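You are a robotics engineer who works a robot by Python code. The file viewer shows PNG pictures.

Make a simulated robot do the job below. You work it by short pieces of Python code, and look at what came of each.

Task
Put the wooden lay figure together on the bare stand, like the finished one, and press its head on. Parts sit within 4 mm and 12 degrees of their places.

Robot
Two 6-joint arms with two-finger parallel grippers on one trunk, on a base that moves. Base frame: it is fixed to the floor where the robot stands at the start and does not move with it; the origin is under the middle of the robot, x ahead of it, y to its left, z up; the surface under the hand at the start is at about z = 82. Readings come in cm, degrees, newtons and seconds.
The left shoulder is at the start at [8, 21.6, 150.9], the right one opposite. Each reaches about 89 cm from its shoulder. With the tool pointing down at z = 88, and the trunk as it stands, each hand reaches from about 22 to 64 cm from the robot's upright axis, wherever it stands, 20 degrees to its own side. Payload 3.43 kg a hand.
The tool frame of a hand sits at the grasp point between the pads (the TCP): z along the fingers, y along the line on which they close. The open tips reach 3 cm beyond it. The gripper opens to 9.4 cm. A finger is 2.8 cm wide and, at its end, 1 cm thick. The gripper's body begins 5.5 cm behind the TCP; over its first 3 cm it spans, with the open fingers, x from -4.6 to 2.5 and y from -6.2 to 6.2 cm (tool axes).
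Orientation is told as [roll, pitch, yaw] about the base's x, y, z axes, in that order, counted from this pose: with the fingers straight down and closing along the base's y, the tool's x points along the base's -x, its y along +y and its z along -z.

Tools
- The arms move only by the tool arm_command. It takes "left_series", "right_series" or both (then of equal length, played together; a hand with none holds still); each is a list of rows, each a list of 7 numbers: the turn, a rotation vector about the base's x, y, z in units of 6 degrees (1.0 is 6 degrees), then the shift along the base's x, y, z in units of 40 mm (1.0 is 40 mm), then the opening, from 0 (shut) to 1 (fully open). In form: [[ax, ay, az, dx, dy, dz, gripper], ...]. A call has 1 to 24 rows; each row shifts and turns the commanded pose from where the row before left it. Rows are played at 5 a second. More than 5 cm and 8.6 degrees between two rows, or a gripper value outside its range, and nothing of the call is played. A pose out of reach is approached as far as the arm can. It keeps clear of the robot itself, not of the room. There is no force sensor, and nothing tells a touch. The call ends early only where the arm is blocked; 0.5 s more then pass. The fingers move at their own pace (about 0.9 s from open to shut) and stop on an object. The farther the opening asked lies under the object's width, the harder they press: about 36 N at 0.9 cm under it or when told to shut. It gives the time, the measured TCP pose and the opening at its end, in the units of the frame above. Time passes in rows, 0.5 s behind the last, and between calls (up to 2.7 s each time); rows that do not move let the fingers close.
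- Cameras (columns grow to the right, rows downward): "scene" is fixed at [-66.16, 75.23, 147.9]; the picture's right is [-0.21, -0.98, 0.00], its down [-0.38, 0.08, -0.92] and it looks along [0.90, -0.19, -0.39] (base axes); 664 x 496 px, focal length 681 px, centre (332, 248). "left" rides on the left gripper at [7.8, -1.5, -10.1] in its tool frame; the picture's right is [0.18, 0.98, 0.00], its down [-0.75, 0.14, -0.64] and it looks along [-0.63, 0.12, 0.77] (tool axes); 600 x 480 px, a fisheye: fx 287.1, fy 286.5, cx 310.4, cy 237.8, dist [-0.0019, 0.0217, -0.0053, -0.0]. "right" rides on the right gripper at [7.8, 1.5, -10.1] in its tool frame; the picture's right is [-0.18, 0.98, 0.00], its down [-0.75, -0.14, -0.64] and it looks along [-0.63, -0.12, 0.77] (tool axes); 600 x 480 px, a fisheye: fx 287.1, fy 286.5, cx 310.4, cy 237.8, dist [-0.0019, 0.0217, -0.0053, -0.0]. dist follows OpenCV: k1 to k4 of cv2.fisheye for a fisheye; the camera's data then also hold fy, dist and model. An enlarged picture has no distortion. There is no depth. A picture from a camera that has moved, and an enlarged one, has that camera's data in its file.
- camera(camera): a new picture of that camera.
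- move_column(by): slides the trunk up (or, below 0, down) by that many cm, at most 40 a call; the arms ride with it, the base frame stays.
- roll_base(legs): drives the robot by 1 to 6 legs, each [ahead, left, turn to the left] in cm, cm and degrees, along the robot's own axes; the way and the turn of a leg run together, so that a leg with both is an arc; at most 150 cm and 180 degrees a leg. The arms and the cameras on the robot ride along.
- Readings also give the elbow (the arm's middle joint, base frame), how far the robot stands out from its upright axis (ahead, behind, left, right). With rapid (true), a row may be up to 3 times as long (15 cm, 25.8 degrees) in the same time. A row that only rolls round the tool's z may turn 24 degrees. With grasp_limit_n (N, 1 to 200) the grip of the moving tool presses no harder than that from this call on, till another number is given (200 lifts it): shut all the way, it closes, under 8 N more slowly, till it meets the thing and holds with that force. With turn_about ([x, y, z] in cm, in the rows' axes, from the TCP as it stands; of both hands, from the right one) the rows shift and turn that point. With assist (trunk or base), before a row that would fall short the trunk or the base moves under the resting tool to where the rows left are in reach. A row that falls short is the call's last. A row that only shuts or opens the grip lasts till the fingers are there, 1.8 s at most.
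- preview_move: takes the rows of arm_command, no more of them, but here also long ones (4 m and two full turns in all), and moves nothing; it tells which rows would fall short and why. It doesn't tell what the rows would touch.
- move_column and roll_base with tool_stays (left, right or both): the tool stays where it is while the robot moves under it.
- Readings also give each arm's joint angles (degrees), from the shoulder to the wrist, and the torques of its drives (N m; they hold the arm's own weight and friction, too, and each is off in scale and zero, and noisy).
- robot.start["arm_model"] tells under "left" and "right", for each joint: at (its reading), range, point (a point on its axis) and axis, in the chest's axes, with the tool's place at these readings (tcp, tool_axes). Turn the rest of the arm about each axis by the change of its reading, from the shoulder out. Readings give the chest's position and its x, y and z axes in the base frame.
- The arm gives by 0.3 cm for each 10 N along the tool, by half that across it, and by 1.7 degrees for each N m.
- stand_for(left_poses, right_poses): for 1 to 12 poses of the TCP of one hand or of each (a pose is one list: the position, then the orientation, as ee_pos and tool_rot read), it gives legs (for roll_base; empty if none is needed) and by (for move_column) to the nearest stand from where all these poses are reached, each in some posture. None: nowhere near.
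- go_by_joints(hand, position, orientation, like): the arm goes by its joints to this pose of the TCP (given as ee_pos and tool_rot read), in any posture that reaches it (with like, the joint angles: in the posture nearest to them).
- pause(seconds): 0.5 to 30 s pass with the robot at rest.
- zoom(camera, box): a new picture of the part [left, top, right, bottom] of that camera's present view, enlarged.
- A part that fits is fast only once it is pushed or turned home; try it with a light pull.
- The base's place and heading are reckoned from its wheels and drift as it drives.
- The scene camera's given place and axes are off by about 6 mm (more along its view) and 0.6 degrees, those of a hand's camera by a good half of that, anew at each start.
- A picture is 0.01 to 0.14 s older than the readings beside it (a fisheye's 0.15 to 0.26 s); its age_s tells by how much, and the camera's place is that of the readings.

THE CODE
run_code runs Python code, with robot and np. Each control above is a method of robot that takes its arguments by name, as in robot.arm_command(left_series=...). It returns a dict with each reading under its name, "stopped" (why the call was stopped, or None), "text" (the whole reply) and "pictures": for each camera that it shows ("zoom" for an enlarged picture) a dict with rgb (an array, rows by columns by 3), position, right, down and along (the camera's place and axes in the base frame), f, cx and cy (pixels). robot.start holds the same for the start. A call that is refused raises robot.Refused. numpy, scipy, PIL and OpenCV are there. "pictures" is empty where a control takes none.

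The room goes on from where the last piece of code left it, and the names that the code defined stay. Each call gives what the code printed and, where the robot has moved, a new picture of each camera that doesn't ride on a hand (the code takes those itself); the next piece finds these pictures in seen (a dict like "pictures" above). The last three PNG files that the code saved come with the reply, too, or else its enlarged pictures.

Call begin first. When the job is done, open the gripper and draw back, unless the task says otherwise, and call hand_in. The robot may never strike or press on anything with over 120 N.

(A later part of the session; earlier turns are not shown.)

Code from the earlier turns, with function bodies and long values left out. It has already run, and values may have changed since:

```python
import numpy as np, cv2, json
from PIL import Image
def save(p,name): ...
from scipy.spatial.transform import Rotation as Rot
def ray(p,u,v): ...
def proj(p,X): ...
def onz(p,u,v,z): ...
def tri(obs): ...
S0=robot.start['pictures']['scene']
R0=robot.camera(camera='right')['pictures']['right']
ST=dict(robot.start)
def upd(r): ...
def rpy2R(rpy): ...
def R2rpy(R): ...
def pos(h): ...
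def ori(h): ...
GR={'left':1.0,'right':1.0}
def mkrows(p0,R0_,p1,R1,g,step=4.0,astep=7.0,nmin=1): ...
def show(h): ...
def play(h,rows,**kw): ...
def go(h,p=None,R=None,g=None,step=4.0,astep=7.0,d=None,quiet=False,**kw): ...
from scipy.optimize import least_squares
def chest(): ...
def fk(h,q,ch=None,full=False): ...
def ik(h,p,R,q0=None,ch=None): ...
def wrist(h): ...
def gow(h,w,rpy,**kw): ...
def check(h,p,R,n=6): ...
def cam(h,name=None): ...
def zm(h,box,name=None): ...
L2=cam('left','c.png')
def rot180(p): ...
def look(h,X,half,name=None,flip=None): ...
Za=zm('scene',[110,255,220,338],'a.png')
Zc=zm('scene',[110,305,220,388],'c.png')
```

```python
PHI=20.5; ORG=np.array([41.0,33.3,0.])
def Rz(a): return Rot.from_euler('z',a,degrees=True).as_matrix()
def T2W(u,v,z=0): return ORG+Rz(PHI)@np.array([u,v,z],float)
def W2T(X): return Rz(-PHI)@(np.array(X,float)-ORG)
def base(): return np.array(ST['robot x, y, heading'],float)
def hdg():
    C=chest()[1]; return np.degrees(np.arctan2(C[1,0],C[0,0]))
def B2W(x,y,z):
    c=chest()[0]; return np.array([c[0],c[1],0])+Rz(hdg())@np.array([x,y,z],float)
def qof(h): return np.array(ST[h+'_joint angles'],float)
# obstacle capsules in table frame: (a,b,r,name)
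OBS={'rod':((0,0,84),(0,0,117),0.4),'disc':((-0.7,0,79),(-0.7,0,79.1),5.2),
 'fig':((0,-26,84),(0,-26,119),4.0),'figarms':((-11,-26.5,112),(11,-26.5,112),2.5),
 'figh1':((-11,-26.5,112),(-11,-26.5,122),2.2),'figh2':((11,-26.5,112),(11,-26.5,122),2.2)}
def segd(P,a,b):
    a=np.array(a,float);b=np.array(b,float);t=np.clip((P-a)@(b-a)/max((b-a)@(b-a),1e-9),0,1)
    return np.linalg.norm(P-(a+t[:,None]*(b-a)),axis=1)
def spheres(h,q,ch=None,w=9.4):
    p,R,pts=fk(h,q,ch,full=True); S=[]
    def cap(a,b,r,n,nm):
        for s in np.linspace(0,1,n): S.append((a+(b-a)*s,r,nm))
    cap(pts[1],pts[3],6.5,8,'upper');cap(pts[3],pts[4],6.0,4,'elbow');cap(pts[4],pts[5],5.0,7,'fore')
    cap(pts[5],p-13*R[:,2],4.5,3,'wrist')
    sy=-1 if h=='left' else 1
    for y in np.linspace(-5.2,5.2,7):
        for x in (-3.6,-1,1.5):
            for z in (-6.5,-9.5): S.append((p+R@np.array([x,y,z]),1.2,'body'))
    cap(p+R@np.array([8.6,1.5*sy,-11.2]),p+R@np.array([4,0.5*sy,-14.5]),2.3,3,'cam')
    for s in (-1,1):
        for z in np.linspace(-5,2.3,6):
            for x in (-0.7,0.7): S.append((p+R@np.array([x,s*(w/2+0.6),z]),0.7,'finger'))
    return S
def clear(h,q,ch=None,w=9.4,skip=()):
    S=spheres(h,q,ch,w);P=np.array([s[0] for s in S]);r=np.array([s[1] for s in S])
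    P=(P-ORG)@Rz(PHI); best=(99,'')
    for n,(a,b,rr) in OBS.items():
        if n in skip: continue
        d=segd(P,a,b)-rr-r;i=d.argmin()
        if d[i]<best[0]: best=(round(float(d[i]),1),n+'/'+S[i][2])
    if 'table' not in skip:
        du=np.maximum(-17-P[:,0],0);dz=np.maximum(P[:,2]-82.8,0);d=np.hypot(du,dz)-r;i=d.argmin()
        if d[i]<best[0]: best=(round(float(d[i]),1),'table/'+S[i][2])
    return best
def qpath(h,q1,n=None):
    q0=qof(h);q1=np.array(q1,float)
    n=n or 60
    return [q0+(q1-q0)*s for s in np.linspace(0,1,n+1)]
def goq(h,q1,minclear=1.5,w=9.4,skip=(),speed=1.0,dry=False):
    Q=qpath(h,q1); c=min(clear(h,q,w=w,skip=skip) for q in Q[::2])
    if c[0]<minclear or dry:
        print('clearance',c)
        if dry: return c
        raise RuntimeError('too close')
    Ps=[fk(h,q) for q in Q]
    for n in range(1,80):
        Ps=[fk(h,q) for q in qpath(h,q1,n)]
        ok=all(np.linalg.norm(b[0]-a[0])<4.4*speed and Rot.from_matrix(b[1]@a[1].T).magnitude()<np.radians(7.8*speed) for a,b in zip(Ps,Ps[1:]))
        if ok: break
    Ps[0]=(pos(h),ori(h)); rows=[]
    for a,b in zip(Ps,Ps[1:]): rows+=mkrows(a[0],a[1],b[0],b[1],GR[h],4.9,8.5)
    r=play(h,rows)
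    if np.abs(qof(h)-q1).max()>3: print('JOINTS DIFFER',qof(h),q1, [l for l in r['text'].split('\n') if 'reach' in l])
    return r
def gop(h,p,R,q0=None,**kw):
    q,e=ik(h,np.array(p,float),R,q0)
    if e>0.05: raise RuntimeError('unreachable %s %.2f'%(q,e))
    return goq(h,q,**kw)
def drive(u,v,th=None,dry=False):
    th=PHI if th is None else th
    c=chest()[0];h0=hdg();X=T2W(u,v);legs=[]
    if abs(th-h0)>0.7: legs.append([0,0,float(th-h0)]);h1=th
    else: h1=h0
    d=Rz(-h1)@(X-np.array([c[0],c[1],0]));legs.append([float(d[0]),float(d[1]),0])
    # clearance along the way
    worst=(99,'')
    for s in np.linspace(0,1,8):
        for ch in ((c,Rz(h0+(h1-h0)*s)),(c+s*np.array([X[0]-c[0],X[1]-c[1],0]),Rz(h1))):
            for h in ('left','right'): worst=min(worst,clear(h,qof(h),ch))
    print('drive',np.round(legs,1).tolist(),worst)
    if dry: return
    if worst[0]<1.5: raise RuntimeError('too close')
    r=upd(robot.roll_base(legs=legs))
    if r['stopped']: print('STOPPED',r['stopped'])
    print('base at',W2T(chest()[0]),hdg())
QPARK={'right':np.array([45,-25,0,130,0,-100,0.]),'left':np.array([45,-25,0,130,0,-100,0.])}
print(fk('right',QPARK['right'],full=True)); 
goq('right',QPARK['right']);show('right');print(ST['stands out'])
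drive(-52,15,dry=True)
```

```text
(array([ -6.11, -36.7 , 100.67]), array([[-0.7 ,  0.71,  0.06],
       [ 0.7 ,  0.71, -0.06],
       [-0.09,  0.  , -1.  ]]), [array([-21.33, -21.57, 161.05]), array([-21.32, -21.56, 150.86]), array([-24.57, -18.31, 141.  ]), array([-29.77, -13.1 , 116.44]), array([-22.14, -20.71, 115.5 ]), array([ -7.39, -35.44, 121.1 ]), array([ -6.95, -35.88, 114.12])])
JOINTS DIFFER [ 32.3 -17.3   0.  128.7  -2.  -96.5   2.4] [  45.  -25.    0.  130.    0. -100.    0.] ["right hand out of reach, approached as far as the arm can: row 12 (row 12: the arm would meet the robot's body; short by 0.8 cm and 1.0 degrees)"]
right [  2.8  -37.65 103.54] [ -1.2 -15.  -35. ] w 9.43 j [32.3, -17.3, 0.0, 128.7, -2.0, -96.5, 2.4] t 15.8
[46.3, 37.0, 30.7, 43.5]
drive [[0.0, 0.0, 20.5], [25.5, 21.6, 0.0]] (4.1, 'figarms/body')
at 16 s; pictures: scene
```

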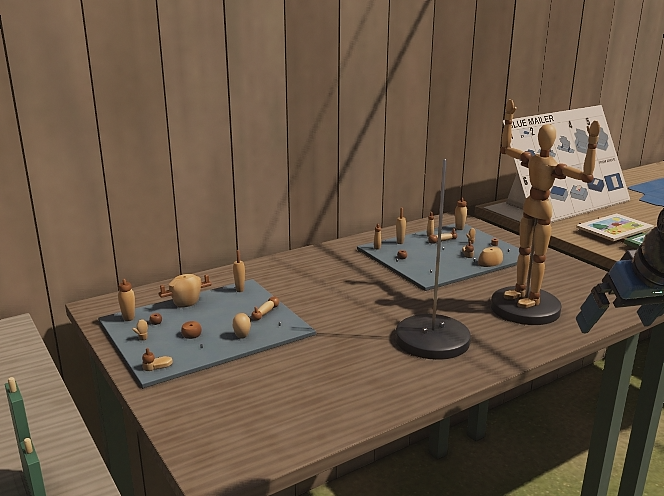

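```python
QPARK={'right':np.array([75,-3,0,112,0,-108,0.]),'left':np.array([75,-3,0,112,0,-108,0.])}
goq('right',QPARK['right']);show('right');print(ST['stands out'])
goq('left',[10,-10,0,118,0,-90,0]);show('left')
drive(-52,12)
L=cam('left','a.png')
```

```text
JOINTS DIFFER [ 33.  -16.9   0.  128.3  -2.1 -96.9   2.1] [  75.   -3.    0.  112.    0. -108.    0.] ["right hand out of reach, approached as far as the arm can: row 1 (row 1: the arm would meet the robot's body; short by 3.3 cm and 6.0 degrees)"]
right [  2.78 -38.01 103.31] [ -1.5 -14.5 -35.4] w 9.43 j [33.0, -16.9, 0.0, 128.3, -2.1, -96.9, 2.1] t 16.2
[46.4, 37.0, 30.7, 43.9]
left [ 13.07  27.94 101.34] [ -0.3 -18.2   9.9] w 9.39 j [11.0, -10.3, 0.0, 118.6, 0.7, -90.0, -1.0] t 17.7
drive [[0.0, 0.0, 20.5], [25.5, 18.6, 0.0]] (2.3, 'figarms/body')
base at [-51.34  12.71 150.86] 20.43935609729821
at 21 s; pictures: scene, a.png
```

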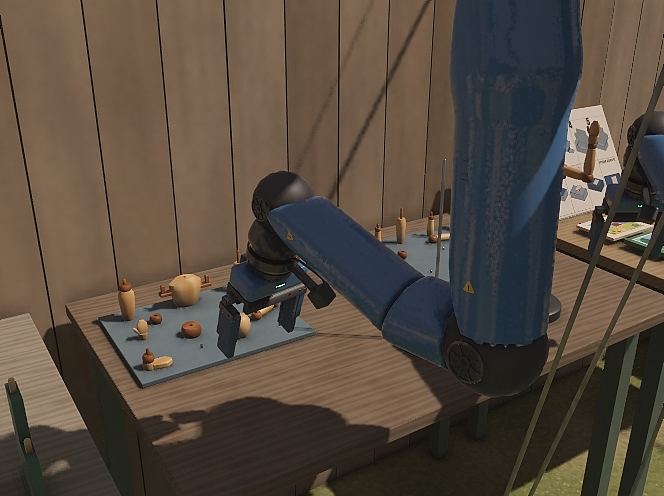

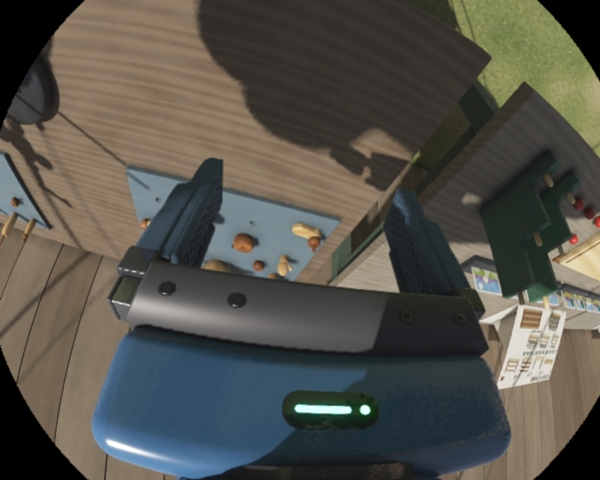

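```python
_goq=goq
def goq(h,q1,**kw):
    r=_goq(h,q1,**kw)
    if not kw.get('dry') and np.abs(qof(h)-np.array(q1)).max()>4: raise RuntimeError('did not arrive')
    return r
r=upd(robot.roll_base(legs=[[-12,0,0]]))
goq('right',[33,-5,0,118,0,-103,0]);show('right')
goq('right',QPARK['right']);show('right');print(ST['stands out'])
Zt=zm('scene',[490,90,610,180],'a.png')
```

```text
right [ 25.63  -2.74 103.17] [ -0.2 -10.2 -12.6] w 9.43 j [33.5, -5.4, 0.0, 118.4, -0.1, -102.8, -0.6] t 24.5
right [ 11.32 -21.82 100.86] [  0.   -0.9 -54.6] w 9.43 j [74.5, -3.1, 0.0, 112.2, 0.0, -108.1, 0.5] t 26.3
[45.4, 40.4, 35.1, 58.4]
at 26 s; pictures: scene, a.png
```

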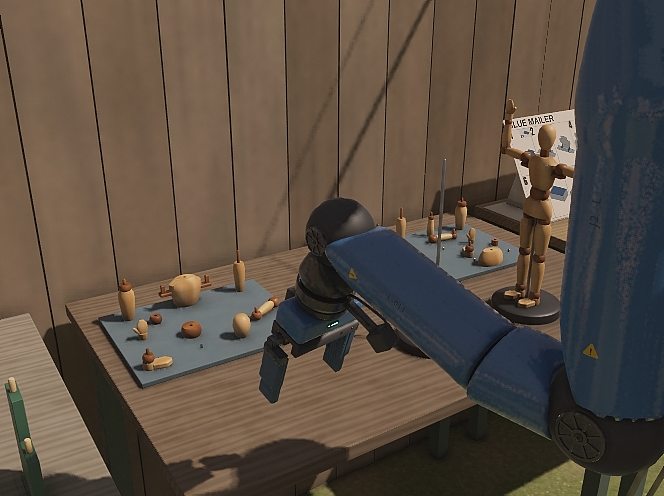

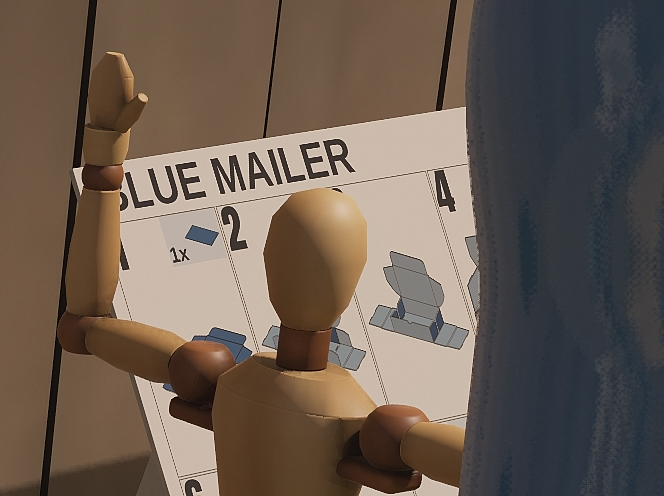

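```python
drive(-47,12)
def col(by):
    r=upd(robot.move_column(by=float(by)))
    if r['stopped']: print('STOPPED',r['stopped'])
    print('chest z',chest()[0][2])
goq('left',[0,5,0,118,0,-105,0])
col(-14)
def TR(pitch,yaw,roll=0): return rpy2R([roll,-pitch,yaw+PHI])
gop('left',T2W(22,38,99),TR(8,0));show('left')
L=cam('left','a.png')
Zm=look('left',T2W(25,37,84),16,'b.png')
```

```text
drive [[16.9, -0.5, 0.0]] (15.3, 'figh1/fore')
base at [-47.48  11.95 150.91] 20.44472500947536
chest z 136.9
left [48.11 76.61 98.99] [ 0.2 -7.8 20.5] w 9.39 j [4.4, 42.4, 0.0, 66.4, 0.5, -101.0, -4.2] t 33.8
at 34 s; pictures: scene, a.png, b.png
```

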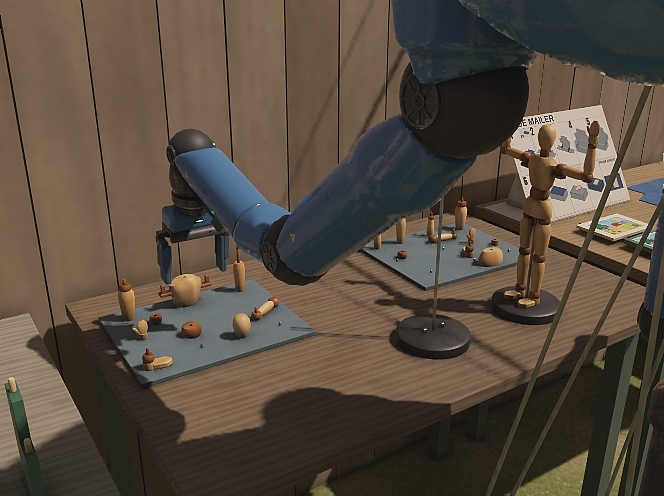

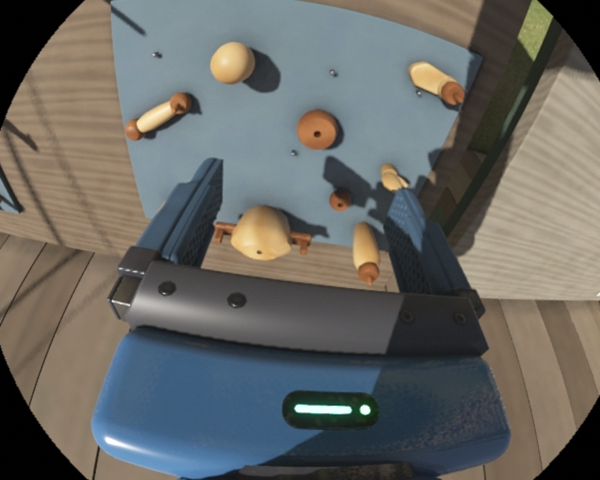

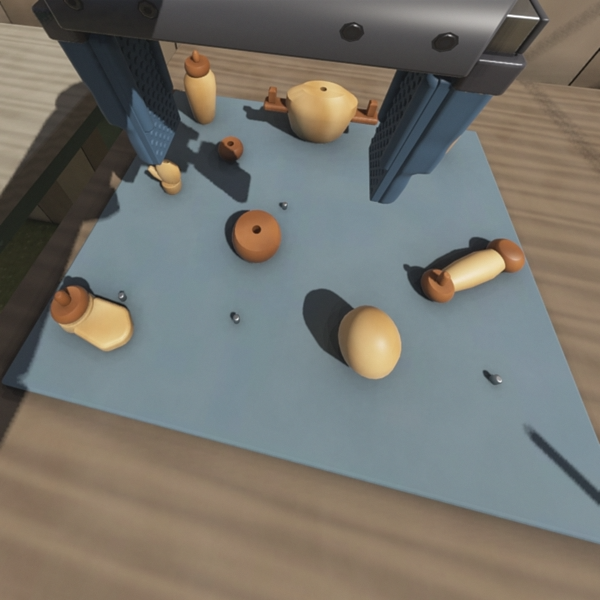

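```python
def zat(h,X,half,p=None,flip=False):
    if p is None: p=S0 if h=='scene' else cam(h)
    c=proj(p,X); dist=np.linalg.norm(np.array(X)-p['position']); H,W=p['rgb'].shape[:2]
    hw=p['f']*half/dist; hh=hw if h!='scene' else hw*H/W
    c[0]=np.clip(c[0],hw,W-hw);c[1]=np.clip(c[1],hh,H-hh)
    z=zm(h,[c[0]-hw,c[1]-hh,c[0]+hw,c[1]+hh])
    if flip is None: flip=z['down'][2]>0
    return rot180(z) if flip else z
def tile(ims,name,cols=3,scale=1.0):
    ims=[np.asarray(i['rgb'] if isinstance(i,dict) else i).astype(np.uint8) for i in ims]
    H=max(i.shape[0] for i in ims);W=max(i.shape[1] for i in ims);rows=(len(ims)+cols-1)//cols
    out=np.zeros((rows*H,min(cols,len(ims))*W,3),np.uint8)
    for k,i in enumerate(ims): out[k//cols*H:k//cols*H+i.shape[0],k%cols*W:k%cols*W+i.shape[1]]=i
    if scale!=1: out=cv2.resize(out,None,fx=scale,fy=scale,interpolation=cv2.INTER_AREA)
    Image.fromarray(out).save(name)
MK={'waist':tri([(Zc,487,121),(L,318,134)])[0],'knee':tri([(Zc,274,62),(L,341,204)])[0],'chest':tri([(Za,447,130),(L,259,251)])[0]}
print(MK)
zs=[zat('left',X,3.5,L) for X in MK.values()]
print([(z['f'],z['cx'],z['cy'],z['along'],z['position']) for z in zs],L['along'])
tile(zs,'a.png')
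```

```text
{'waist': array([50.1 , 78.18, 84.64]), 'knee': array([56.08, 84.9 , 84.34]), 'chest': array([62.89, 78.89, 88.94])}
[(1913.1, 248.1, 1049.4, array([ 0.64,  0.37, -0.67]), array([ 40.04,  72.05, 108.05])), (2238.2, 54.8, 575.8, array([ 0.64,  0.37, -0.67]), array([ 40.04,  72.05, 108.05])), (2238.2, 714.8, 193.3, array([ 0.64,  0.37, -0.67]), array([ 40.04,  72.05, 108.05]))] [ 0.64  0.37 -0.67]
at 34 s; pictures: a.png
```

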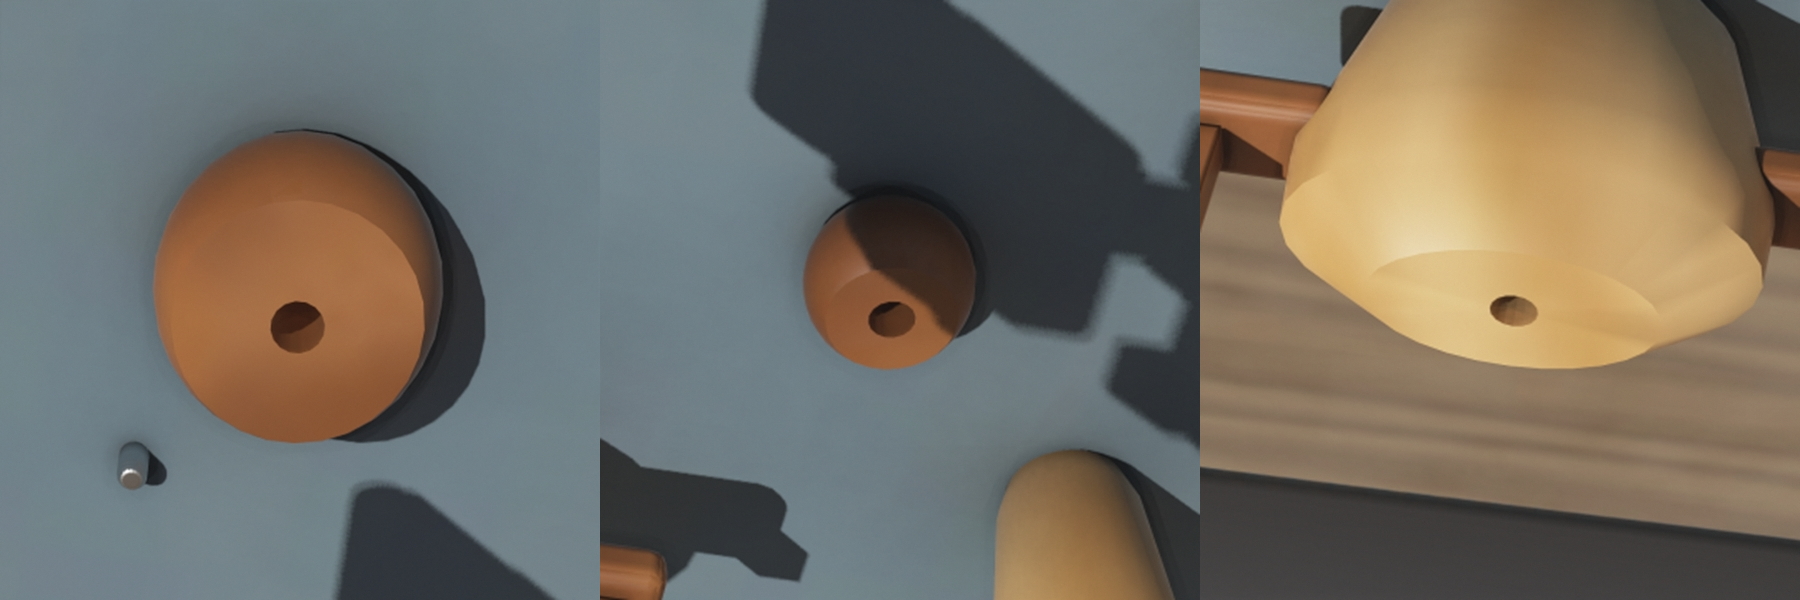

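```python
def snap(h,pts,half=3.0):
    p=cam(h); out={}
    for n,X in pts.items():
        c=proj(p,X)
        if 30<c[0]<570 and 30<c[1]<330: out[n]=zat(h,X,half,p)
    return dict(fish=p,z=out,p=pos(h),R=ori(h),q=qof(h))
CAL=[]
poses=[(22,38,99,8,0),(27,43,97,0,0),(27,43,97,0,50),(28,44,97,0,-50),(29,42,98,0,-100),(28,42,98,0,100),(20,43,96,25,0),(16,41,97,35,0),(20,36,96,30,45),(22,48,97,25,-40),(25,42,106,5,0),(17,30,97,12,10),(23,41,94,5,-15)]
plan=[]
q=qof('left')
for u,v,z,pt,yw in poses:
    q,e=ik('left',T2W(u,v,z),TR(pt,yw),q);print(q,round(e,2),clear('left',q));plan.append((q,e))
```

```text
[   4.43   42.69    0.     65.7     0.63 -100.41   -4.23] 0.0 (13.1, 'table/finger')
[  8.19  67.82   0.    12.48   0.01 -78.44  -8.14] 0.94 (11.3, 'table/finger')
[  8.18  67.82   0.    12.48   0.01 -78.43  41.86] 0.94 (11.3, 'table/finger')
[  8.91  67.94   0.    12.48   0.01 -77.   -58.86] 1.72 (11.3, 'table/finger')
[   7.13   68.83    0.     12.48    0.01  -77.29 -107.09] 2.02 (12.2, 'table/finger')
[  11.82   72.82    0.      2.   -164.     71.65  -96.42] 5.53 (11.8, 'table/finger')
[  13.01   28.4     0.     83.36 -164.     88.46 -172.  ] 8.28 (9.6, 'table/finger')
[  12.14   17.7     0.     99.25 -164.     84.5  -172.  ] 7.83 (10.6, 'table/finger')
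[   9.49   26.19    0.     84.16 -164.     84.73 -149.76] 11.58 (7.9, 'table/finger')
[  13.12   33.25    0.     80.77 -164.     92.54 -172.  ] 20.81 (12.4, 'table/finger')
[  11.18   52.2     0.     60.57 -164.    106.97 -172.  ] 7.33 (19.6, 'table/finger')
[   2.56   30.22    0.     82.9  -164.    101.43 -169.51] 6.04 (9.9, 'table/finger')
[   9.17   42.02    0.     59.89 -164.     96.23 -172.  ] 12.26 (8.5, 'table/finger')
at 34 s; pictures: none, as the robot has not moved
```

```python
QPARK={'right':np.array([85,3,0,135,0,-112,0.]),'left':np.array([85,3,0,135,0,-112,0.])}
goq('right',QPARK['right']);show('right');print(ST['stands out'])
gop('left',T2W(14,38,106),TR(8,0))
drive(-42,14)
col(-6)
for u,v,z,pt,yw in poses:
    q,e=ik('left',T2W(u,v,z),TR(pt,yw),[5,30,0,80,0,-95,yw]);print(q,round(e,2),clear('left',q))
print(clear('right',qof('right')))
```

```text
right [ 23.93 -24.05 103.56] [  0.  -26.1 -64.6] w 9.43 j [85.2, 2.7, 0.0, 135.4, 0.0, -112.0, -0.1] t 35.3
[72.8, 39.1, 35.3, 62.8]
Traceback (most recent call last):
  File "code22", line 4, in <module>
    gop('left',T2W(14,38,106),TR(8,0))
    ~~~^^^^^^^^^^^^^^^^^^^^^^^^^^^^^^^
  File "code16", line 67, in gop
    if e>0.05: raise RuntimeError('unreachable %s %.2f'%(q,e))
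               ^^^^^^^^^^^^^^^^^^^^^^^^^^^^^^^^^^^^^^^^^^^^^^^
RuntimeError: unreachable [   5.14   32.21    0.     95.7     0.87 -115.     -4.61] 2.27
at 35 s; pictures: scene
```

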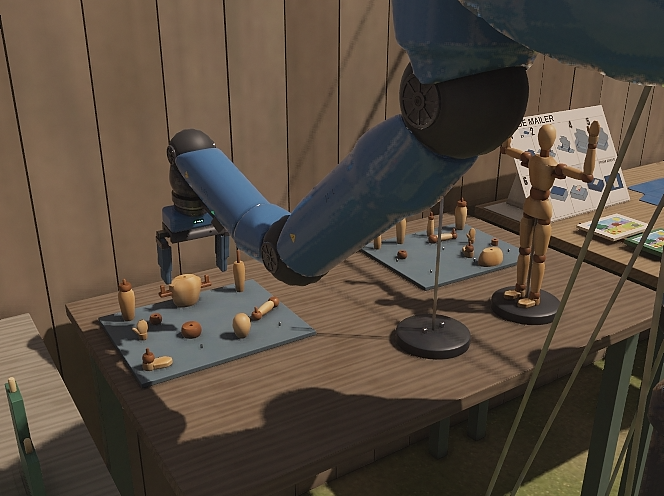

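```python
drive(-41,14)
plan=[]
for u,v,z,pt,yw in poses:
    q,e=ik('left',T2W(u,v,z),TR(pt,yw),[5,30,0,80,0,-95,yw]);print(q,round(e,2),clear('left',q));plan.append((q,e))
print(clear('right',qof('right')))
```

```text
drive [[6.2, 2.0, 0.0]] (12.9, 'figarms/fore')
base at [-41.04  14.21 136.85] 20.58622347979767
[   2.34   32.01    0.     85.15    0.36 -109.16   -2.29] 0.0 (13.1, 'table/finger')
[   6.76   46.18    0.     55.97   -0.   -102.14   -6.84] 0.0 (11.2, 'table/finger')
[   6.75   46.19    0.     55.95   -0.   -102.13   43.16] 0.0 (11.2, 'table/finger')
[  7.57  48.86   0.    50.83  -0.   -99.68 -57.66] 0.0 (11.2, 'table/finger')
[   5.63   50.98    0.     48.51   -0.    -99.48 -105.72] 0.0 (12.2, 'table/finger')
[   5.72   48.48    0.     53.36   -0.   -101.83   94.2 ] 0.0 (12.2, 'table/finger')
[  9.13  18.44   0.    98.19   3.89 -91.9   -8.24] 0.0 (10.1, 'table/finger')
[  7.86   7.24   0.   112.24   4.57 -84.76  -6.94] 0.0 (11.2, 'table/finger')
[ -8.81  20.07   0.    94.16 -23.86 -94.91  47.55] 0.0 (10.2, 'table/finger')
[ 20.06  29.05   0.    83.19  21.76 -98.53 -54.27] 0.0 (11.1, 'table/finger')
[   6.21   43.19    0.     77.71    0.62 -115.     -6.01] 0.54 (19.8, 'table/finger')
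[  -8.18   21.84    0.     97.73   -3.89 -108.1    16.51] 0.0 (11.1, 'table/finger')
[   5.87   33.73    0.     73.08    1.83 -102.13  -20.5 ] 0.0 (8.1, 'table/finger')
(12.8, 'figarms/fore')
at 37 s; pictures: scene
```

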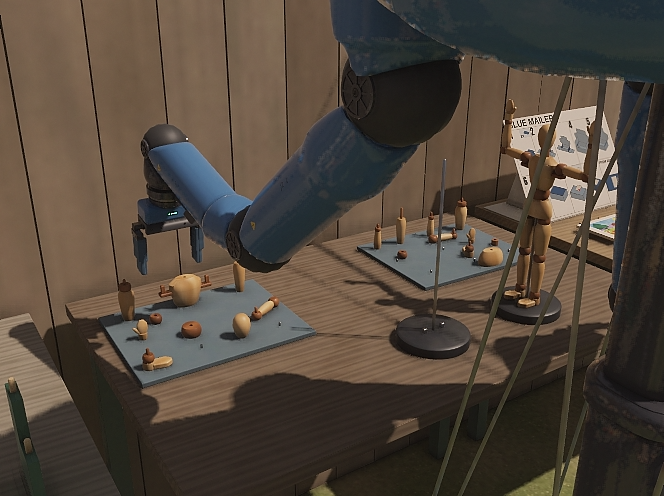

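```python
CAL=[]
for i in [0,1,2,5,3,4,9,6,7,8,11,12]:
    q,e=plan[i]
    goq('left',q); upd(robot.pause(seconds=0.7))
    CAL.append(snap('left',MK)); print(i,list(CAL[-1]['z']),W2T(pos('left')),ST['left_tool_rot'])
tile([z for c in CAL for z in c['z'].values()],'a.png',cols=7,scale=0.4)
```

```text
0 ['waist', 'knee', 'chest'] [22.   37.84 98.93] [-0.2, -8.0, 20.7]
1 ['waist', 'knee', 'chest'] [27.03 43.32 97.05] [0.3, -0.1, 20.1]
2 ['waist', 'knee', 'chest'] [26.97 42.89 97.08] [0.0, 0.0, 70.7]
5 ['waist', 'knee'] [28.15 42.01 98.06] [0.1, 0.0, 120.3]
3 ['waist', 'knee', 'chest'] [27.99 44.05 96.85] [-0.3, 0.0, -29.0]
4 ['waist', 'knee', 'chest'] [28.95 41.74 98.16] [-0.2, -0.2, -79.5]
9 ['waist', 'knee', 'chest'] [21.97 48.22 97.09] [0.7, -24.6, -19.8]
6 ['waist', 'knee', 'chest'] [20.17 42.95 96.12] [-0.6, -25.4, 20.6]
7 ['waist', 'knee', 'chest'] [15.93 40.88 97.05] [0.5, -34.8, 20.1]
8 ['waist', 'knee', 'chest'] [19.94 36.19 96.08] [0.0, -30.2, 65.7]
11 ['waist', 'knee', 'chest'] [16.8  30.08 97.2 ] [-0.2, -12.1, 30.6]
12 ['waist', 'knee', 'chest'] [22.95 41.02 93.91] [-0.1, -4.7, 5.7]
at 67 s; pictures: scene, a.png
```

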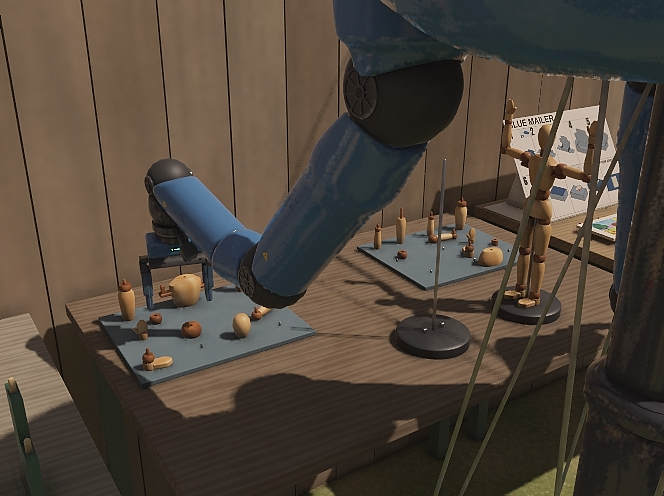

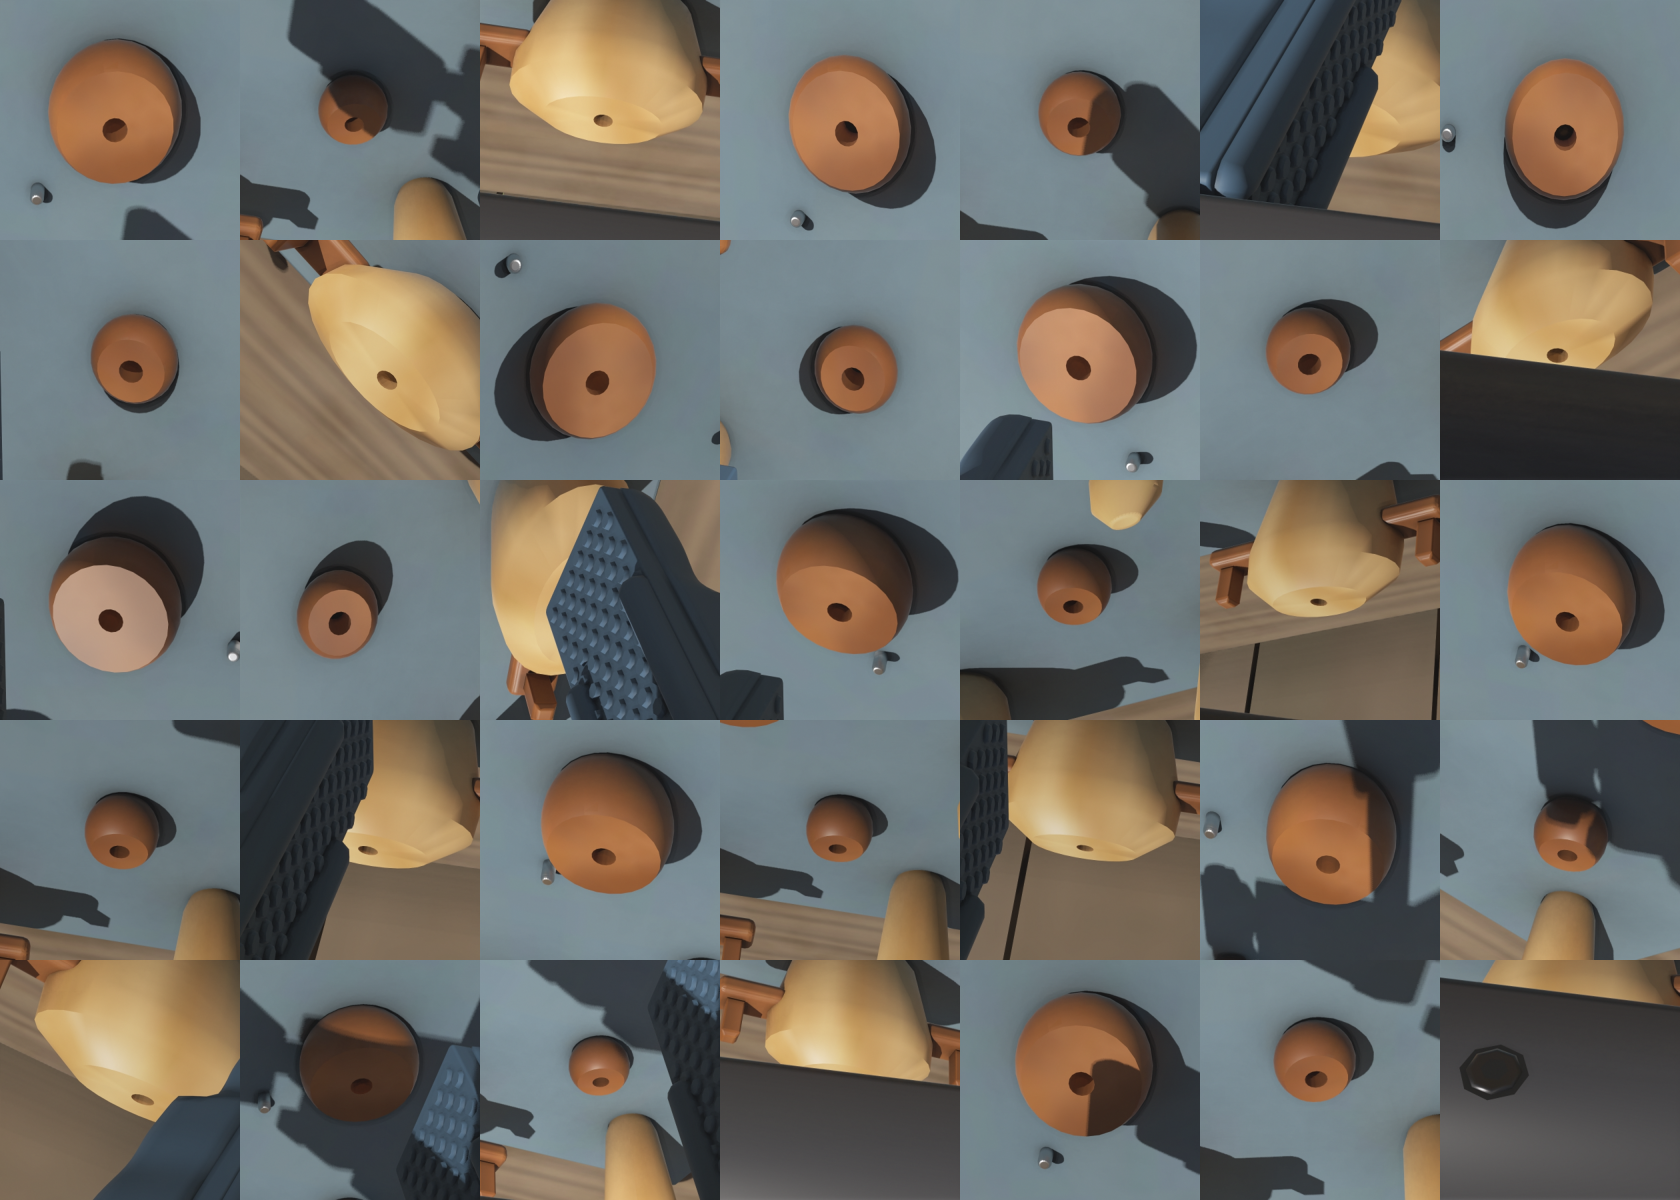

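```python
from scipy.ndimage import map_coordinates, gaussian_filter
from scipy.optimize import minimize
def projN(p,X):
    d=np.atleast_2d(np.array(X,float))-np.array(p['position'])
    x,y,z=d@np.array(p['right']),d@np.array(p['down']),d@np.array(p['along'])
    if p.get('model')=='fisheye':
        r=np.hypot(x,y); t=np.arctan2(r,z); k=p['dist']
        td=t*(1+k[0]*t**2+k[1]*t**4+k[2]*t**6+k[3]*t**8)/np.maximum(r,1e-9)
        return np.c_[p['cx']+p['f']*td*x,p['cy']+p['fy']*td*y]
    return np.c_[p['cx']+p['f']*x/z,p['cy']+p['f']*y/z]
def circ(X,r,n=48):
    a=np.linspace(0,2*np.pi,n,endpoint=False);return np.array(X)+r*np.c_[np.cos(a),np.sin(a),0*a]
def findhole(z,X,r=0.345,win=70):
    g=np.log(gaussian_filter(z['rgb'].astype(float)[...,:2].sum(2),0.8)+10)
    c=projN(z,X)[0];E=projN(z,circ(X,r))-c
    T=np.roll(E,-1,0)-np.roll(E,1,0);N=np.c_[T[:,1],-T[:,0]];N/=np.linalg.norm(N,axis=1)[:,None]
    if (N*E).sum()<0:N=-N
    def sc(C,s=1,w=2.0):
        C=np.atleast_2d(C)[:,None,:]
        a=C+E*s+N*w;b=C+E*s-N*w
        d=map_coordinates(g,[a[...,1],a[...,0]],order=1,mode='nearest')-map_coordinates(g,[b[...,1],b[...,0]],order=1,mode='nearest')
        return np.tanh(d/0.25).mean(1)
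    G=np.array([(i,j) for i in range(-win,win+1,2) for j in range(-win,win+1,2)])+c
    s=sc(G,1,3.0);c0=G[s.argmax()]
    # edge refine
    t=np.arange(-5,5.01,0.25);c1=c0.astype(float);s1=1
    for it in range(3):
        P=(c1+E*s1)[:,None,:]+N[:,None,:]*t[None,:,None]
        v=np.exp(map_coordinates(g,[P[...,1],P[...,0]],order=1,mode='nearest'));d=gaussian_filter(np.gradient(v,axis=1),(0,2))
        k=d.argmax(1);off=t[k]
        f=lambda x:off-(N@x[:2]+(E*N).sum(1)*x[2])
        x=least_squares(f,[0,0,0],loss='cauchy',f_scale=0.5).x;c1=c1+x[:2];s1+=x[2]
    return c1,float(s.max()),s1*r
OB=[];ims=[]
for i,c in enumerate(CAL):
    for n,z in c['z'].items():
        uv,s,r=findhole(z,MK[n]);print(i,n,uv,round(s,2),round(r,3))
        if s>0.55: OB.append((i,n,z,uv))
```

```text
0 waist [287.06 325.38] 0.97 0.341
0 knee [284.85 311.37] 0.58 0.322
0 chest [307.52 301.45] 0.91 0.315
1 waist [315.8  334.09] 0.99 0.344
1 knee [296.43 318.42] 0.55 0.322
1 chest [368.5  327.23] 0.33 0.322
2 waist [312.49 344.01] 0.97 0.34
2 knee [326.98 329.01] 0.89 0.321
2 chest [367.35 350.28] 0.8 0.313
3 waist [293.09 357.08] 0.99 0.338
3 knee [331.88 347.61] 0.9 0.318
4 waist [295.84 319.87] 1.0 0.345
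4 knee [273.36 310.68] 0.97 0.322
4 chest [293.16 288.57] 0.91 0.318
5 waist [276.52 351.71] 1.0 0.339
5 knee [249.08 358.5 ] 0.96 0.318
5 chest [227.87 249.69] 0.37 0.338
6 waist [298.81 330.86] 1.0 0.343
6 knee [282.5  316.83] 0.98 0.322
6 chest [296.48 305.36] 0.97 0.314
7 waist [318.04 354.47] 0.98 0.34
7 knee [298.42 329.63] 0.97 0.319
7 chest [319.61 325.9 ] 0.91 0.314
8 waist [309.08 341.81] 0.97 0.341
8 knee [293.67 322.31] 0.97 0.32
8 chest [312.17 320.17] 0.92 0.312
9 waist [319.63 361.43] 0.96 0.335
9 knee [318.02 338.82] 0.94 0.318
9 chest [356.49 349.14] 0.82 0.309
10 waist [303.28 315.43] 0.85 0.342
10 knee [301.64 305.12] 0.97 0.322
10 chest [362.11 291.46] 0.55 0.339
11 waist [303.42 309.51] 0.71 0.345
11 knee [290.08 298.12] 0.96 0.324
11 chest [354.24 275.5 ] 0.02 0.332
at 67 s; pictures: none, as the robot has not moved
```

```python
OB=[o for o in OB if not (o[0]==10 and o[1]=='chest')]
def corr(p,x):
    q=dict(p);C=np.array([p['right'],p['down'],p['along']],float).T
    U,_,Vt=np.linalg.svd(C);C=U@Vt
    C2=C@Rot.from_rotvec(np.radians(x[3:6])).as_matrix()
    q['position']=np.array(p['position'])+C@x[:3];q['right'],q['down'],q['along']=C2.T
    if len(x)>6: q['f']=p['f']*(1+x[6]/100)
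    return q
def solvecal(OB,MK,nx=6):
    names=list(MK)
    def res(x):
        r=[]
        for i,n,z,uv in OB:
            X=x[nx+3*names.index(n):][:3];q=corr(z,x[:nx])
            dep=(X-q['position'])@q['along']
            r+=list((projN(q,X)[0]-uv)/q['f']*dep)
        return np.r_[r,x[:3]*0.03/0.4,x[3:nx]*0.03/0.4]
    s=least_squares(res,np.r_[np.zeros(nx),np.concatenate([MK[n] for n in names])])
    r=s.fun[:2*len(OB)].reshape(-1,2)
    cov=np.linalg.inv(s.jac.T@s.jac)*r.var()
    print('x',np.round(s.x[:nx],3).tolist(),'sd',np.round(np.sqrt(np.diag(cov))[:nx],3).tolist(),'rms cm',r.std())
    return s.x[:nx],{n:s.x[nx+3*k:][:3] for k,n in enumerate(names)},r
xl,MKs,r=solvecal(OB,MK);print(MKs)
for o,rr in zip(OB,r): print(o[0],o[1],np.round(rr*10,2))
solvecal(OB,MK,7);
```

```text
x [0.173, 0.144, -0.453, 0.316, -0.341, 0.416] sd [0.094, 0.099, 0.096, 0.222, 0.193, 0.173] rms cm 0.05462165431217996
{'waist': array([49.74, 78.1 , 85.01]), 'knee': array([55.89, 84.79, 84.59]), 'chest': array([62.62, 78.82, 89.17])}
0 waist [ 0.77 -0.6 ]
0 knee [ 0.99 -0.32]
0 chest [ 0.75 -0.13]
1 waist [ 0.4 -0.5]
2 waist [-0.14 -0.02]
2 knee [-0.06 -0.02]
2 chest [0.05 0.11]
3 waist [-0.07  0.78]
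3 knee [0.04 0.7 ]
4 waist [0.06 0.79]
4 knee [-0.23  0.75]
4 chest [-0.12  0.2 ]
5 waist [ 0.25 -1.15]
5 knee [ 0.24 -1.07]
6 waist [-0.24  1.37]
6 knee [-0.41  1.  ]
6 chest [0.05 0.65]
7 waist [-0.31 -1.03]
7 knee [-0.21 -0.97]
7 chest [-0.21 -0.96]
8 waist [-0.29  0.66]
8 knee [-0.16  0.44]
8 chest [0.11 0.52]
9 waist [ 0.19 -0.61]
9 knee [ 0.08 -0.45]
9 chest [-0.29 -0.34]
10 waist [-0.4  -0.37]
10 knee [-0.38 -0.49]
11 waist [-0.16  0.64]
11 knee [-0.32  0.41]
x [0.175, 0.152, -0.523, 0.317, -0.344, 0.402, 0.267] sd [0.094, 0.1, 0.171, 0.221, 0.192, 0.175, 0.546] rms cm 0.05439859211603413
at 67 s; pictures: none, as the robot has not moved
```

```python
XC={'left':xl.copy(),'right':np.zeros(6),'scene':np.zeros(6)}
def cam(h,name=None):
    p=corr(robot.camera(camera=h)['pictures'][h],XC[h])
    if name: save(p,name)
    return p
def zm(h,box,name=None):
    p=corr(robot.zoom(camera=h,box=[float(b) for b in box])['pictures']['zoom'],XC[h])
    if name: save(p,name)
    return p
gop('left',T2W(14,40,95),TR(25,0),[5,10,0,100,0,-90,0]);show('left')
L=cam('left')
PP={'thigh1':[58.3,90.2,87.5],'chest':[62.6,78.8,86],'shin1':[66.7,67.5,87.5],'hand1':[49.9,87,85],'head':[47.4,68.6,85],'ua1':[55,63.8,84],'foot1':[39.5,84.5,84]}
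V1={n:zat('left',X,6,L,flip=True) for n,X in PP.items()}
tile(list(V1.values()),'a.png',cols=4,scale=0.75)
pf=zm('scene',[110,190,260,330],'b.png')
```

```text
left [40.27 75.62 95.09] [  0.3 -25.2  20.1] w 9.39 j [6.1, 8.6, 0.0, 110.2, 2.5, -93.8, -5.7] t 68.3
at 68 s; pictures: scene, a.png, b.png
```

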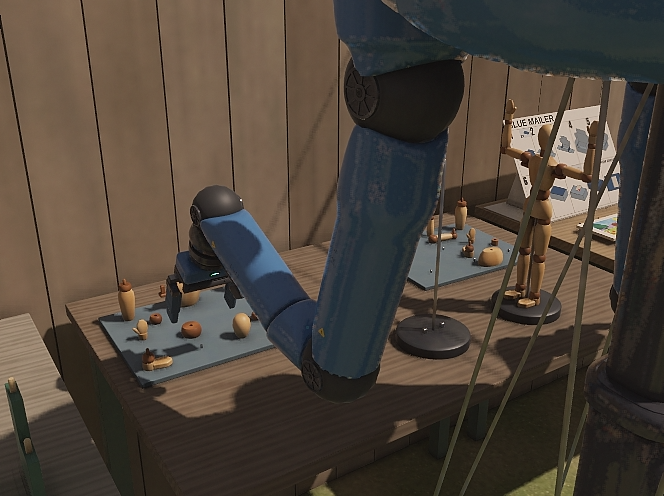

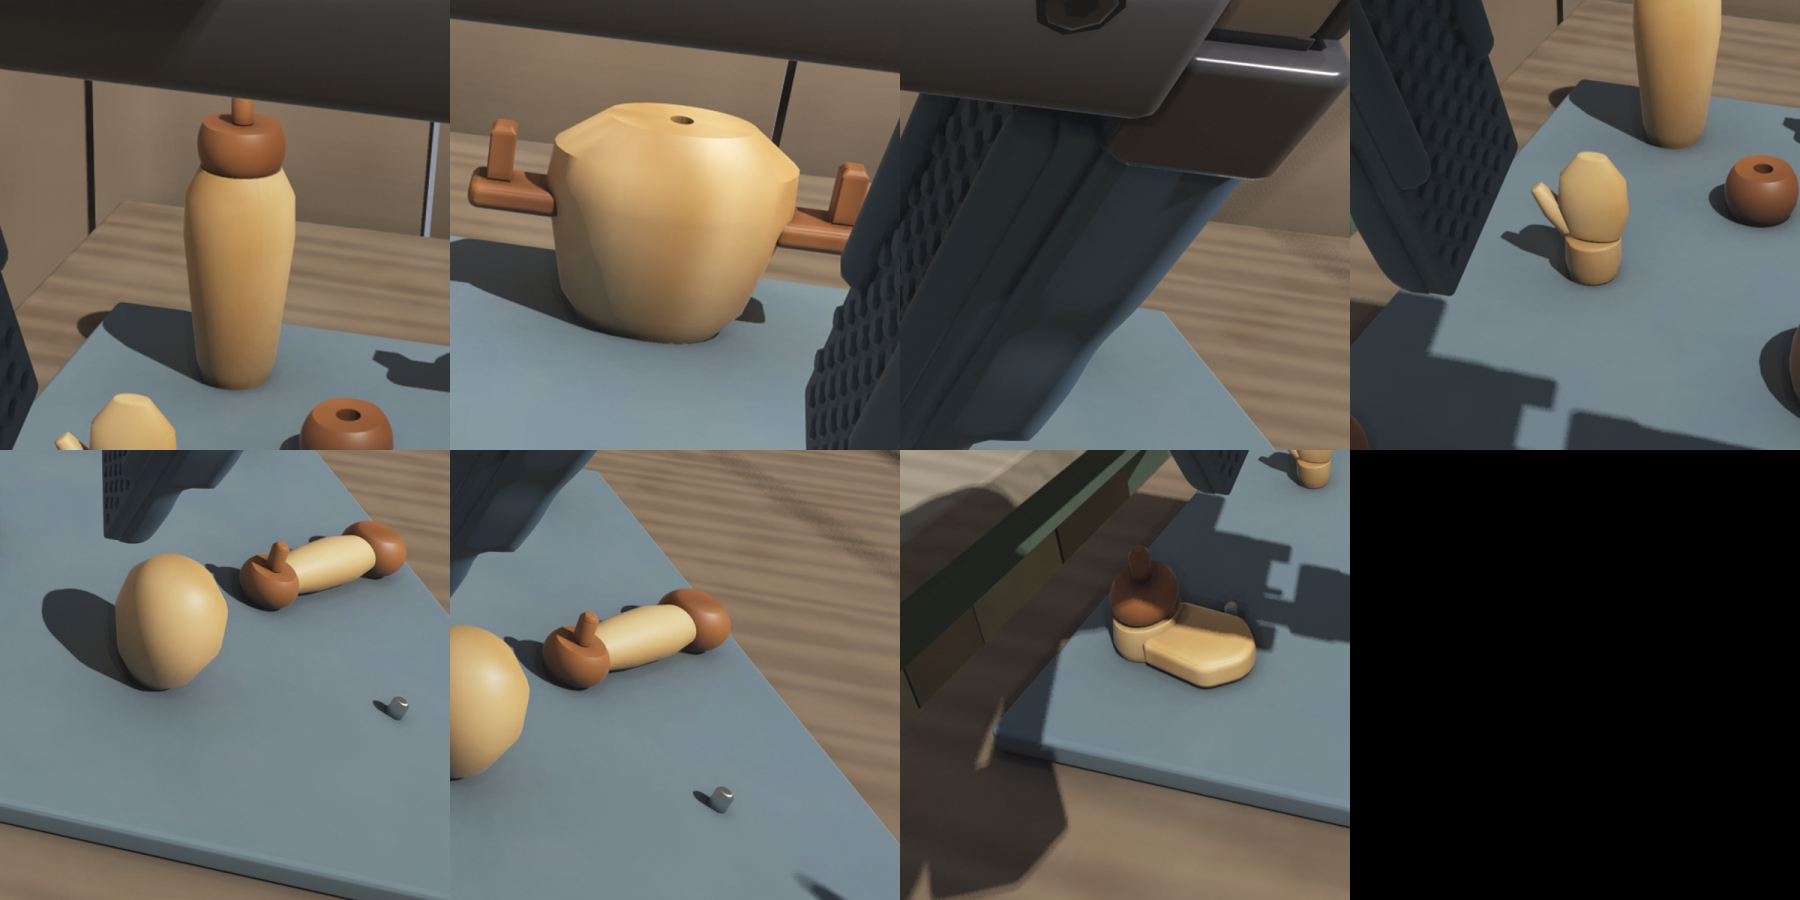

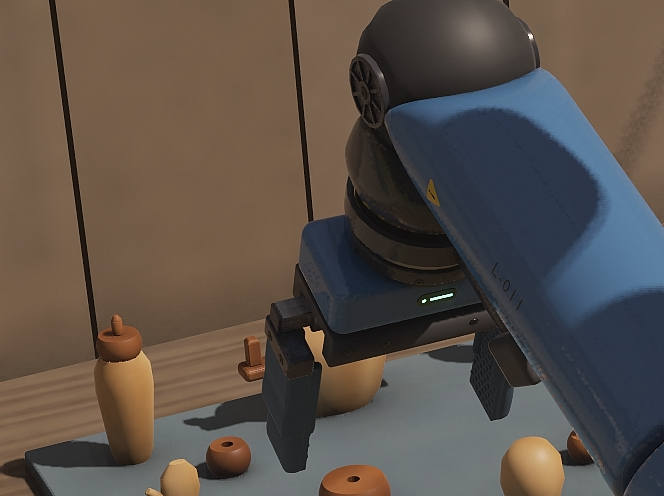

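```python
def warp(p,O,ex,ey,w,h,res):
    nx,ny=int(w/res),int(h/res)
    a=(np.arange(nx)-nx/2)*res;b=(ny/2-np.arange(ny))*res
    A,B=np.meshgrid(a,b);P=np.array(O)+A[...,None]*ex+B[...,None]*ey
    uv=projN(p,P.reshape(-1,3)).reshape(ny,nx,2).astype(np.float32)
    return cv2.remap(np.ascontiguousarray(p['rgb']),uv[...,0],uv[...,1],cv2.INTER_LINEAR),a,b
def grid(im,a,b,a0=0,b0=0,st=1.0,lines=False):
    im=im.copy();res=a[1]-a[0]
    xs=np.arange(np.ceil((a[0]+a0)/st),(a[-1]+a0)/st)*st;ys=np.arange(np.ceil((b[-1]+b0)/st),(b[0]+b0)/st)*st
    for x in xs:
        i=int(round((x-a0-a[0])/res));cv2.putText(im,'%g'%round(x,2),(i-8,12),0,0.38,(255,255,0),1)
        for y in ys:
            j=int(round((b[0]-(y-b0))/res));cv2.drawMarker(im,(i,j),(0,255,255),cv2.MARKER_CROSS,5,1)
    for y in ys:
        j=int(round((b[0]-(y-b0))/res));cv2.putText(im,'%g'%round(y,2),(1,j+4),0,0.38,(255,255,0),1)
    return im
EZ=np.array([0,0,1.])
def EU(): return Rz(PHI)[:,0]
def EV(): return Rz(PHI)[:,1]
def bright(im,g):
    return im if g==1 else (255*(im/255.)**(1/g)).astype(np.uint8)
def top(p,X,w=8,n=600,st=1.0,g=1):
    # right = -v (label shows -v), up = +u
    im,a,b=warp(p,X,-EV(),EU(),w,w,w/n);T=W2T(X);return grid(bright(im,g),a,b,-T[1],T[0],st)
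def sidedir(p,X):
    d=np.array(X)-p['position'];d[2]=0;d/=np.linalg.norm(d);return np.array([d[1],-d[0],0]),d
def side(p,X,w=8,h=8,n=600,st=1.0,g=1):
    e,d=sidedir(p,X);im,a,b=warp(p,X,e,EZ,w,h,h/n);return grid(bright(im,g),a,b,0,X[2],st)
def overcam(h,X,z,yaw=0,pitch=0):
    R=TR(pitch,yaw);c=R@np.array([7.8,-1.5 if h=='left' else 1.5,-10.1])
    return np.array([X[0]-c[0],X[1]-c[1],z]),R
V2={}
for n,X,dz in (('foot1',[39.5,84.5,84],0),('hand1',[49.9,87,85],0),('head',[47.4,68.6,85],0),('ua1',[55,63.8,84],0),('chest',[62.6,78.8,88],-6)):
    X=np.array(X,float);p,R=overcam('left',X+EU()*(dz-1.5),97)
    try: gop('left',p,R)
    except RuntimeError as e: print(n,e);continue
    V2[n]=zat('left',X,6 if n in('chest','ua1') else 3.5)
tile([top(V2['foot1'],np.array([39.5,84.5,84]),8),top(V2['hand1'],np.array([49.9,87,85.5]),6),top(V2['head'],np.array([47.4,68.6,85.5]),7),top(V2['ua1'],np.array([55,63.8,84]),10)]+([top(V2['chest'],np.array([62.6,78.8,88]),13)] if 'chest' in V2 else []),'a.png')
```

```text
hand1 unreachable [ 10.88  67.9    0.    12.48   0.01 -77.34 -10.97] 1.53
chest unreachable [  0.6   68.06   0.    12.48   0.   -74.97  -0.69] 2.82
Traceback (most recent call last):
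  File "code28", line 39, in <module>
    tile([top(V2['foot1'],np.array([39.5,84.5,84]),8),top(V2['hand1'],np.array([49.9,87,85.5]),6),top(V2['head'],np.array([47.4,68.6,85.5]),7),top(V2['ua1'],np.array([55,63.8,84]),10)]+([top(V2['chest'],np.array([62.6,78.8,88]),13)] if 'chest' in V2 else []),'a.png')
                                                          ~~^^^^^^^^^
KeyError: 'hand1'
at 72 s; pictures: scene, 154_zoom.png, 157_zoom.png, 160_zoom.png
```

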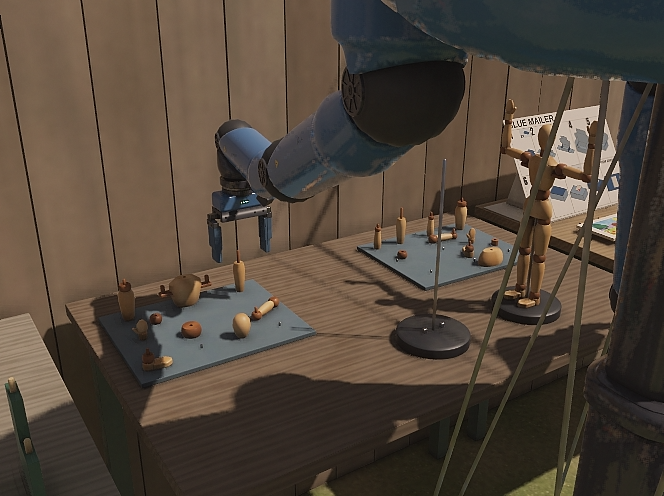

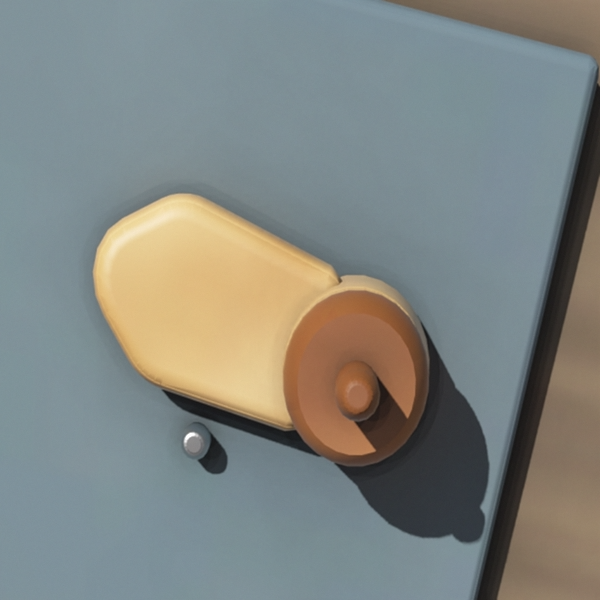

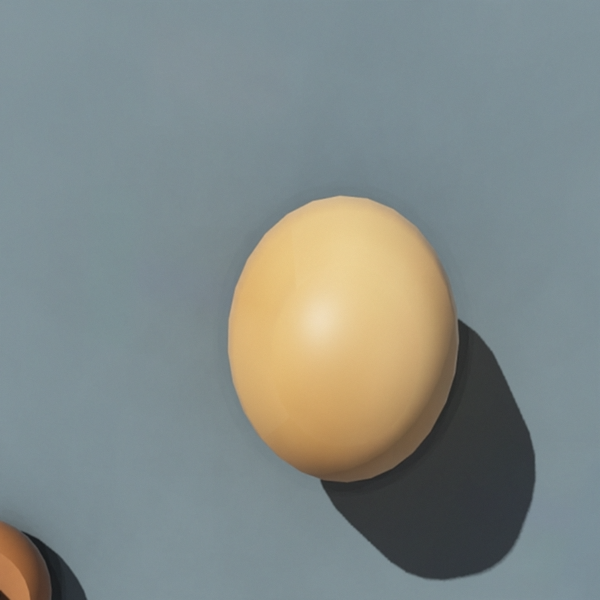

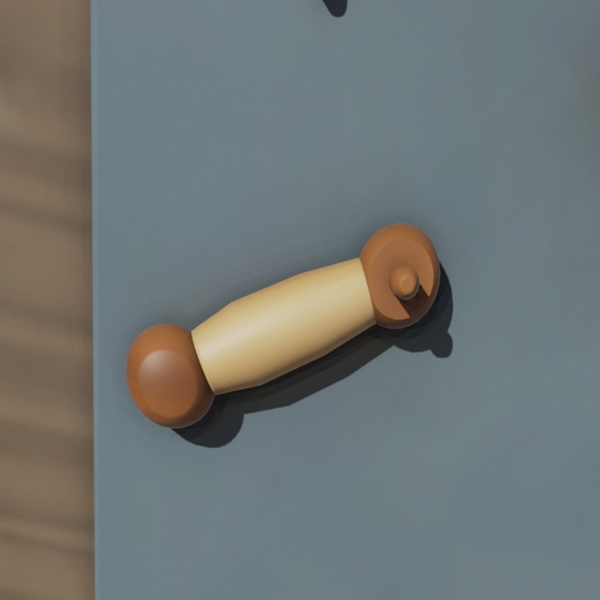

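```python
gop('left',T2W(29,45,96),TR(3,0));V2['hand1']=zat('left',np.array([49.9,87,85.]),3)
gop('left',T2W(31,36,98),TR(3,0));V2['chest']=zat('left',np.array([62.6,78.8,87.]),7.5)
tile([top(V2['foot1'],np.array([39.5,84.5,84]),8),top(V2['hand1'],np.array([49.9,87,85.5]),6),top(V2['head'],np.array([47.4,68.6,85.5]),7),top(V2['ua1'],np.array([55,63.8,84]),10),top(V2['chest'],np.array([62.6,78.8,88]),13),V2['chest']['rgb']],'a.png')
tile([side(V1['thigh1'],np.array([58.3,90.2,87.5]),12,12),side(V1['chest'],np.array([62.6,78.8,86]),12,12),side(V1['hand1'],np.array([49.9,87,85]),8,8),side(V1['head'],np.array([47.4,68.6,85]),8,8),side(V1['foot1'],np.array([39.2,85.8,85]),8,8),side(V1['ua1'],np.array([53,65.8,84]),8,8)],'b.png')
```

```text
at 75 s; pictures: scene, a.png, b.png
```

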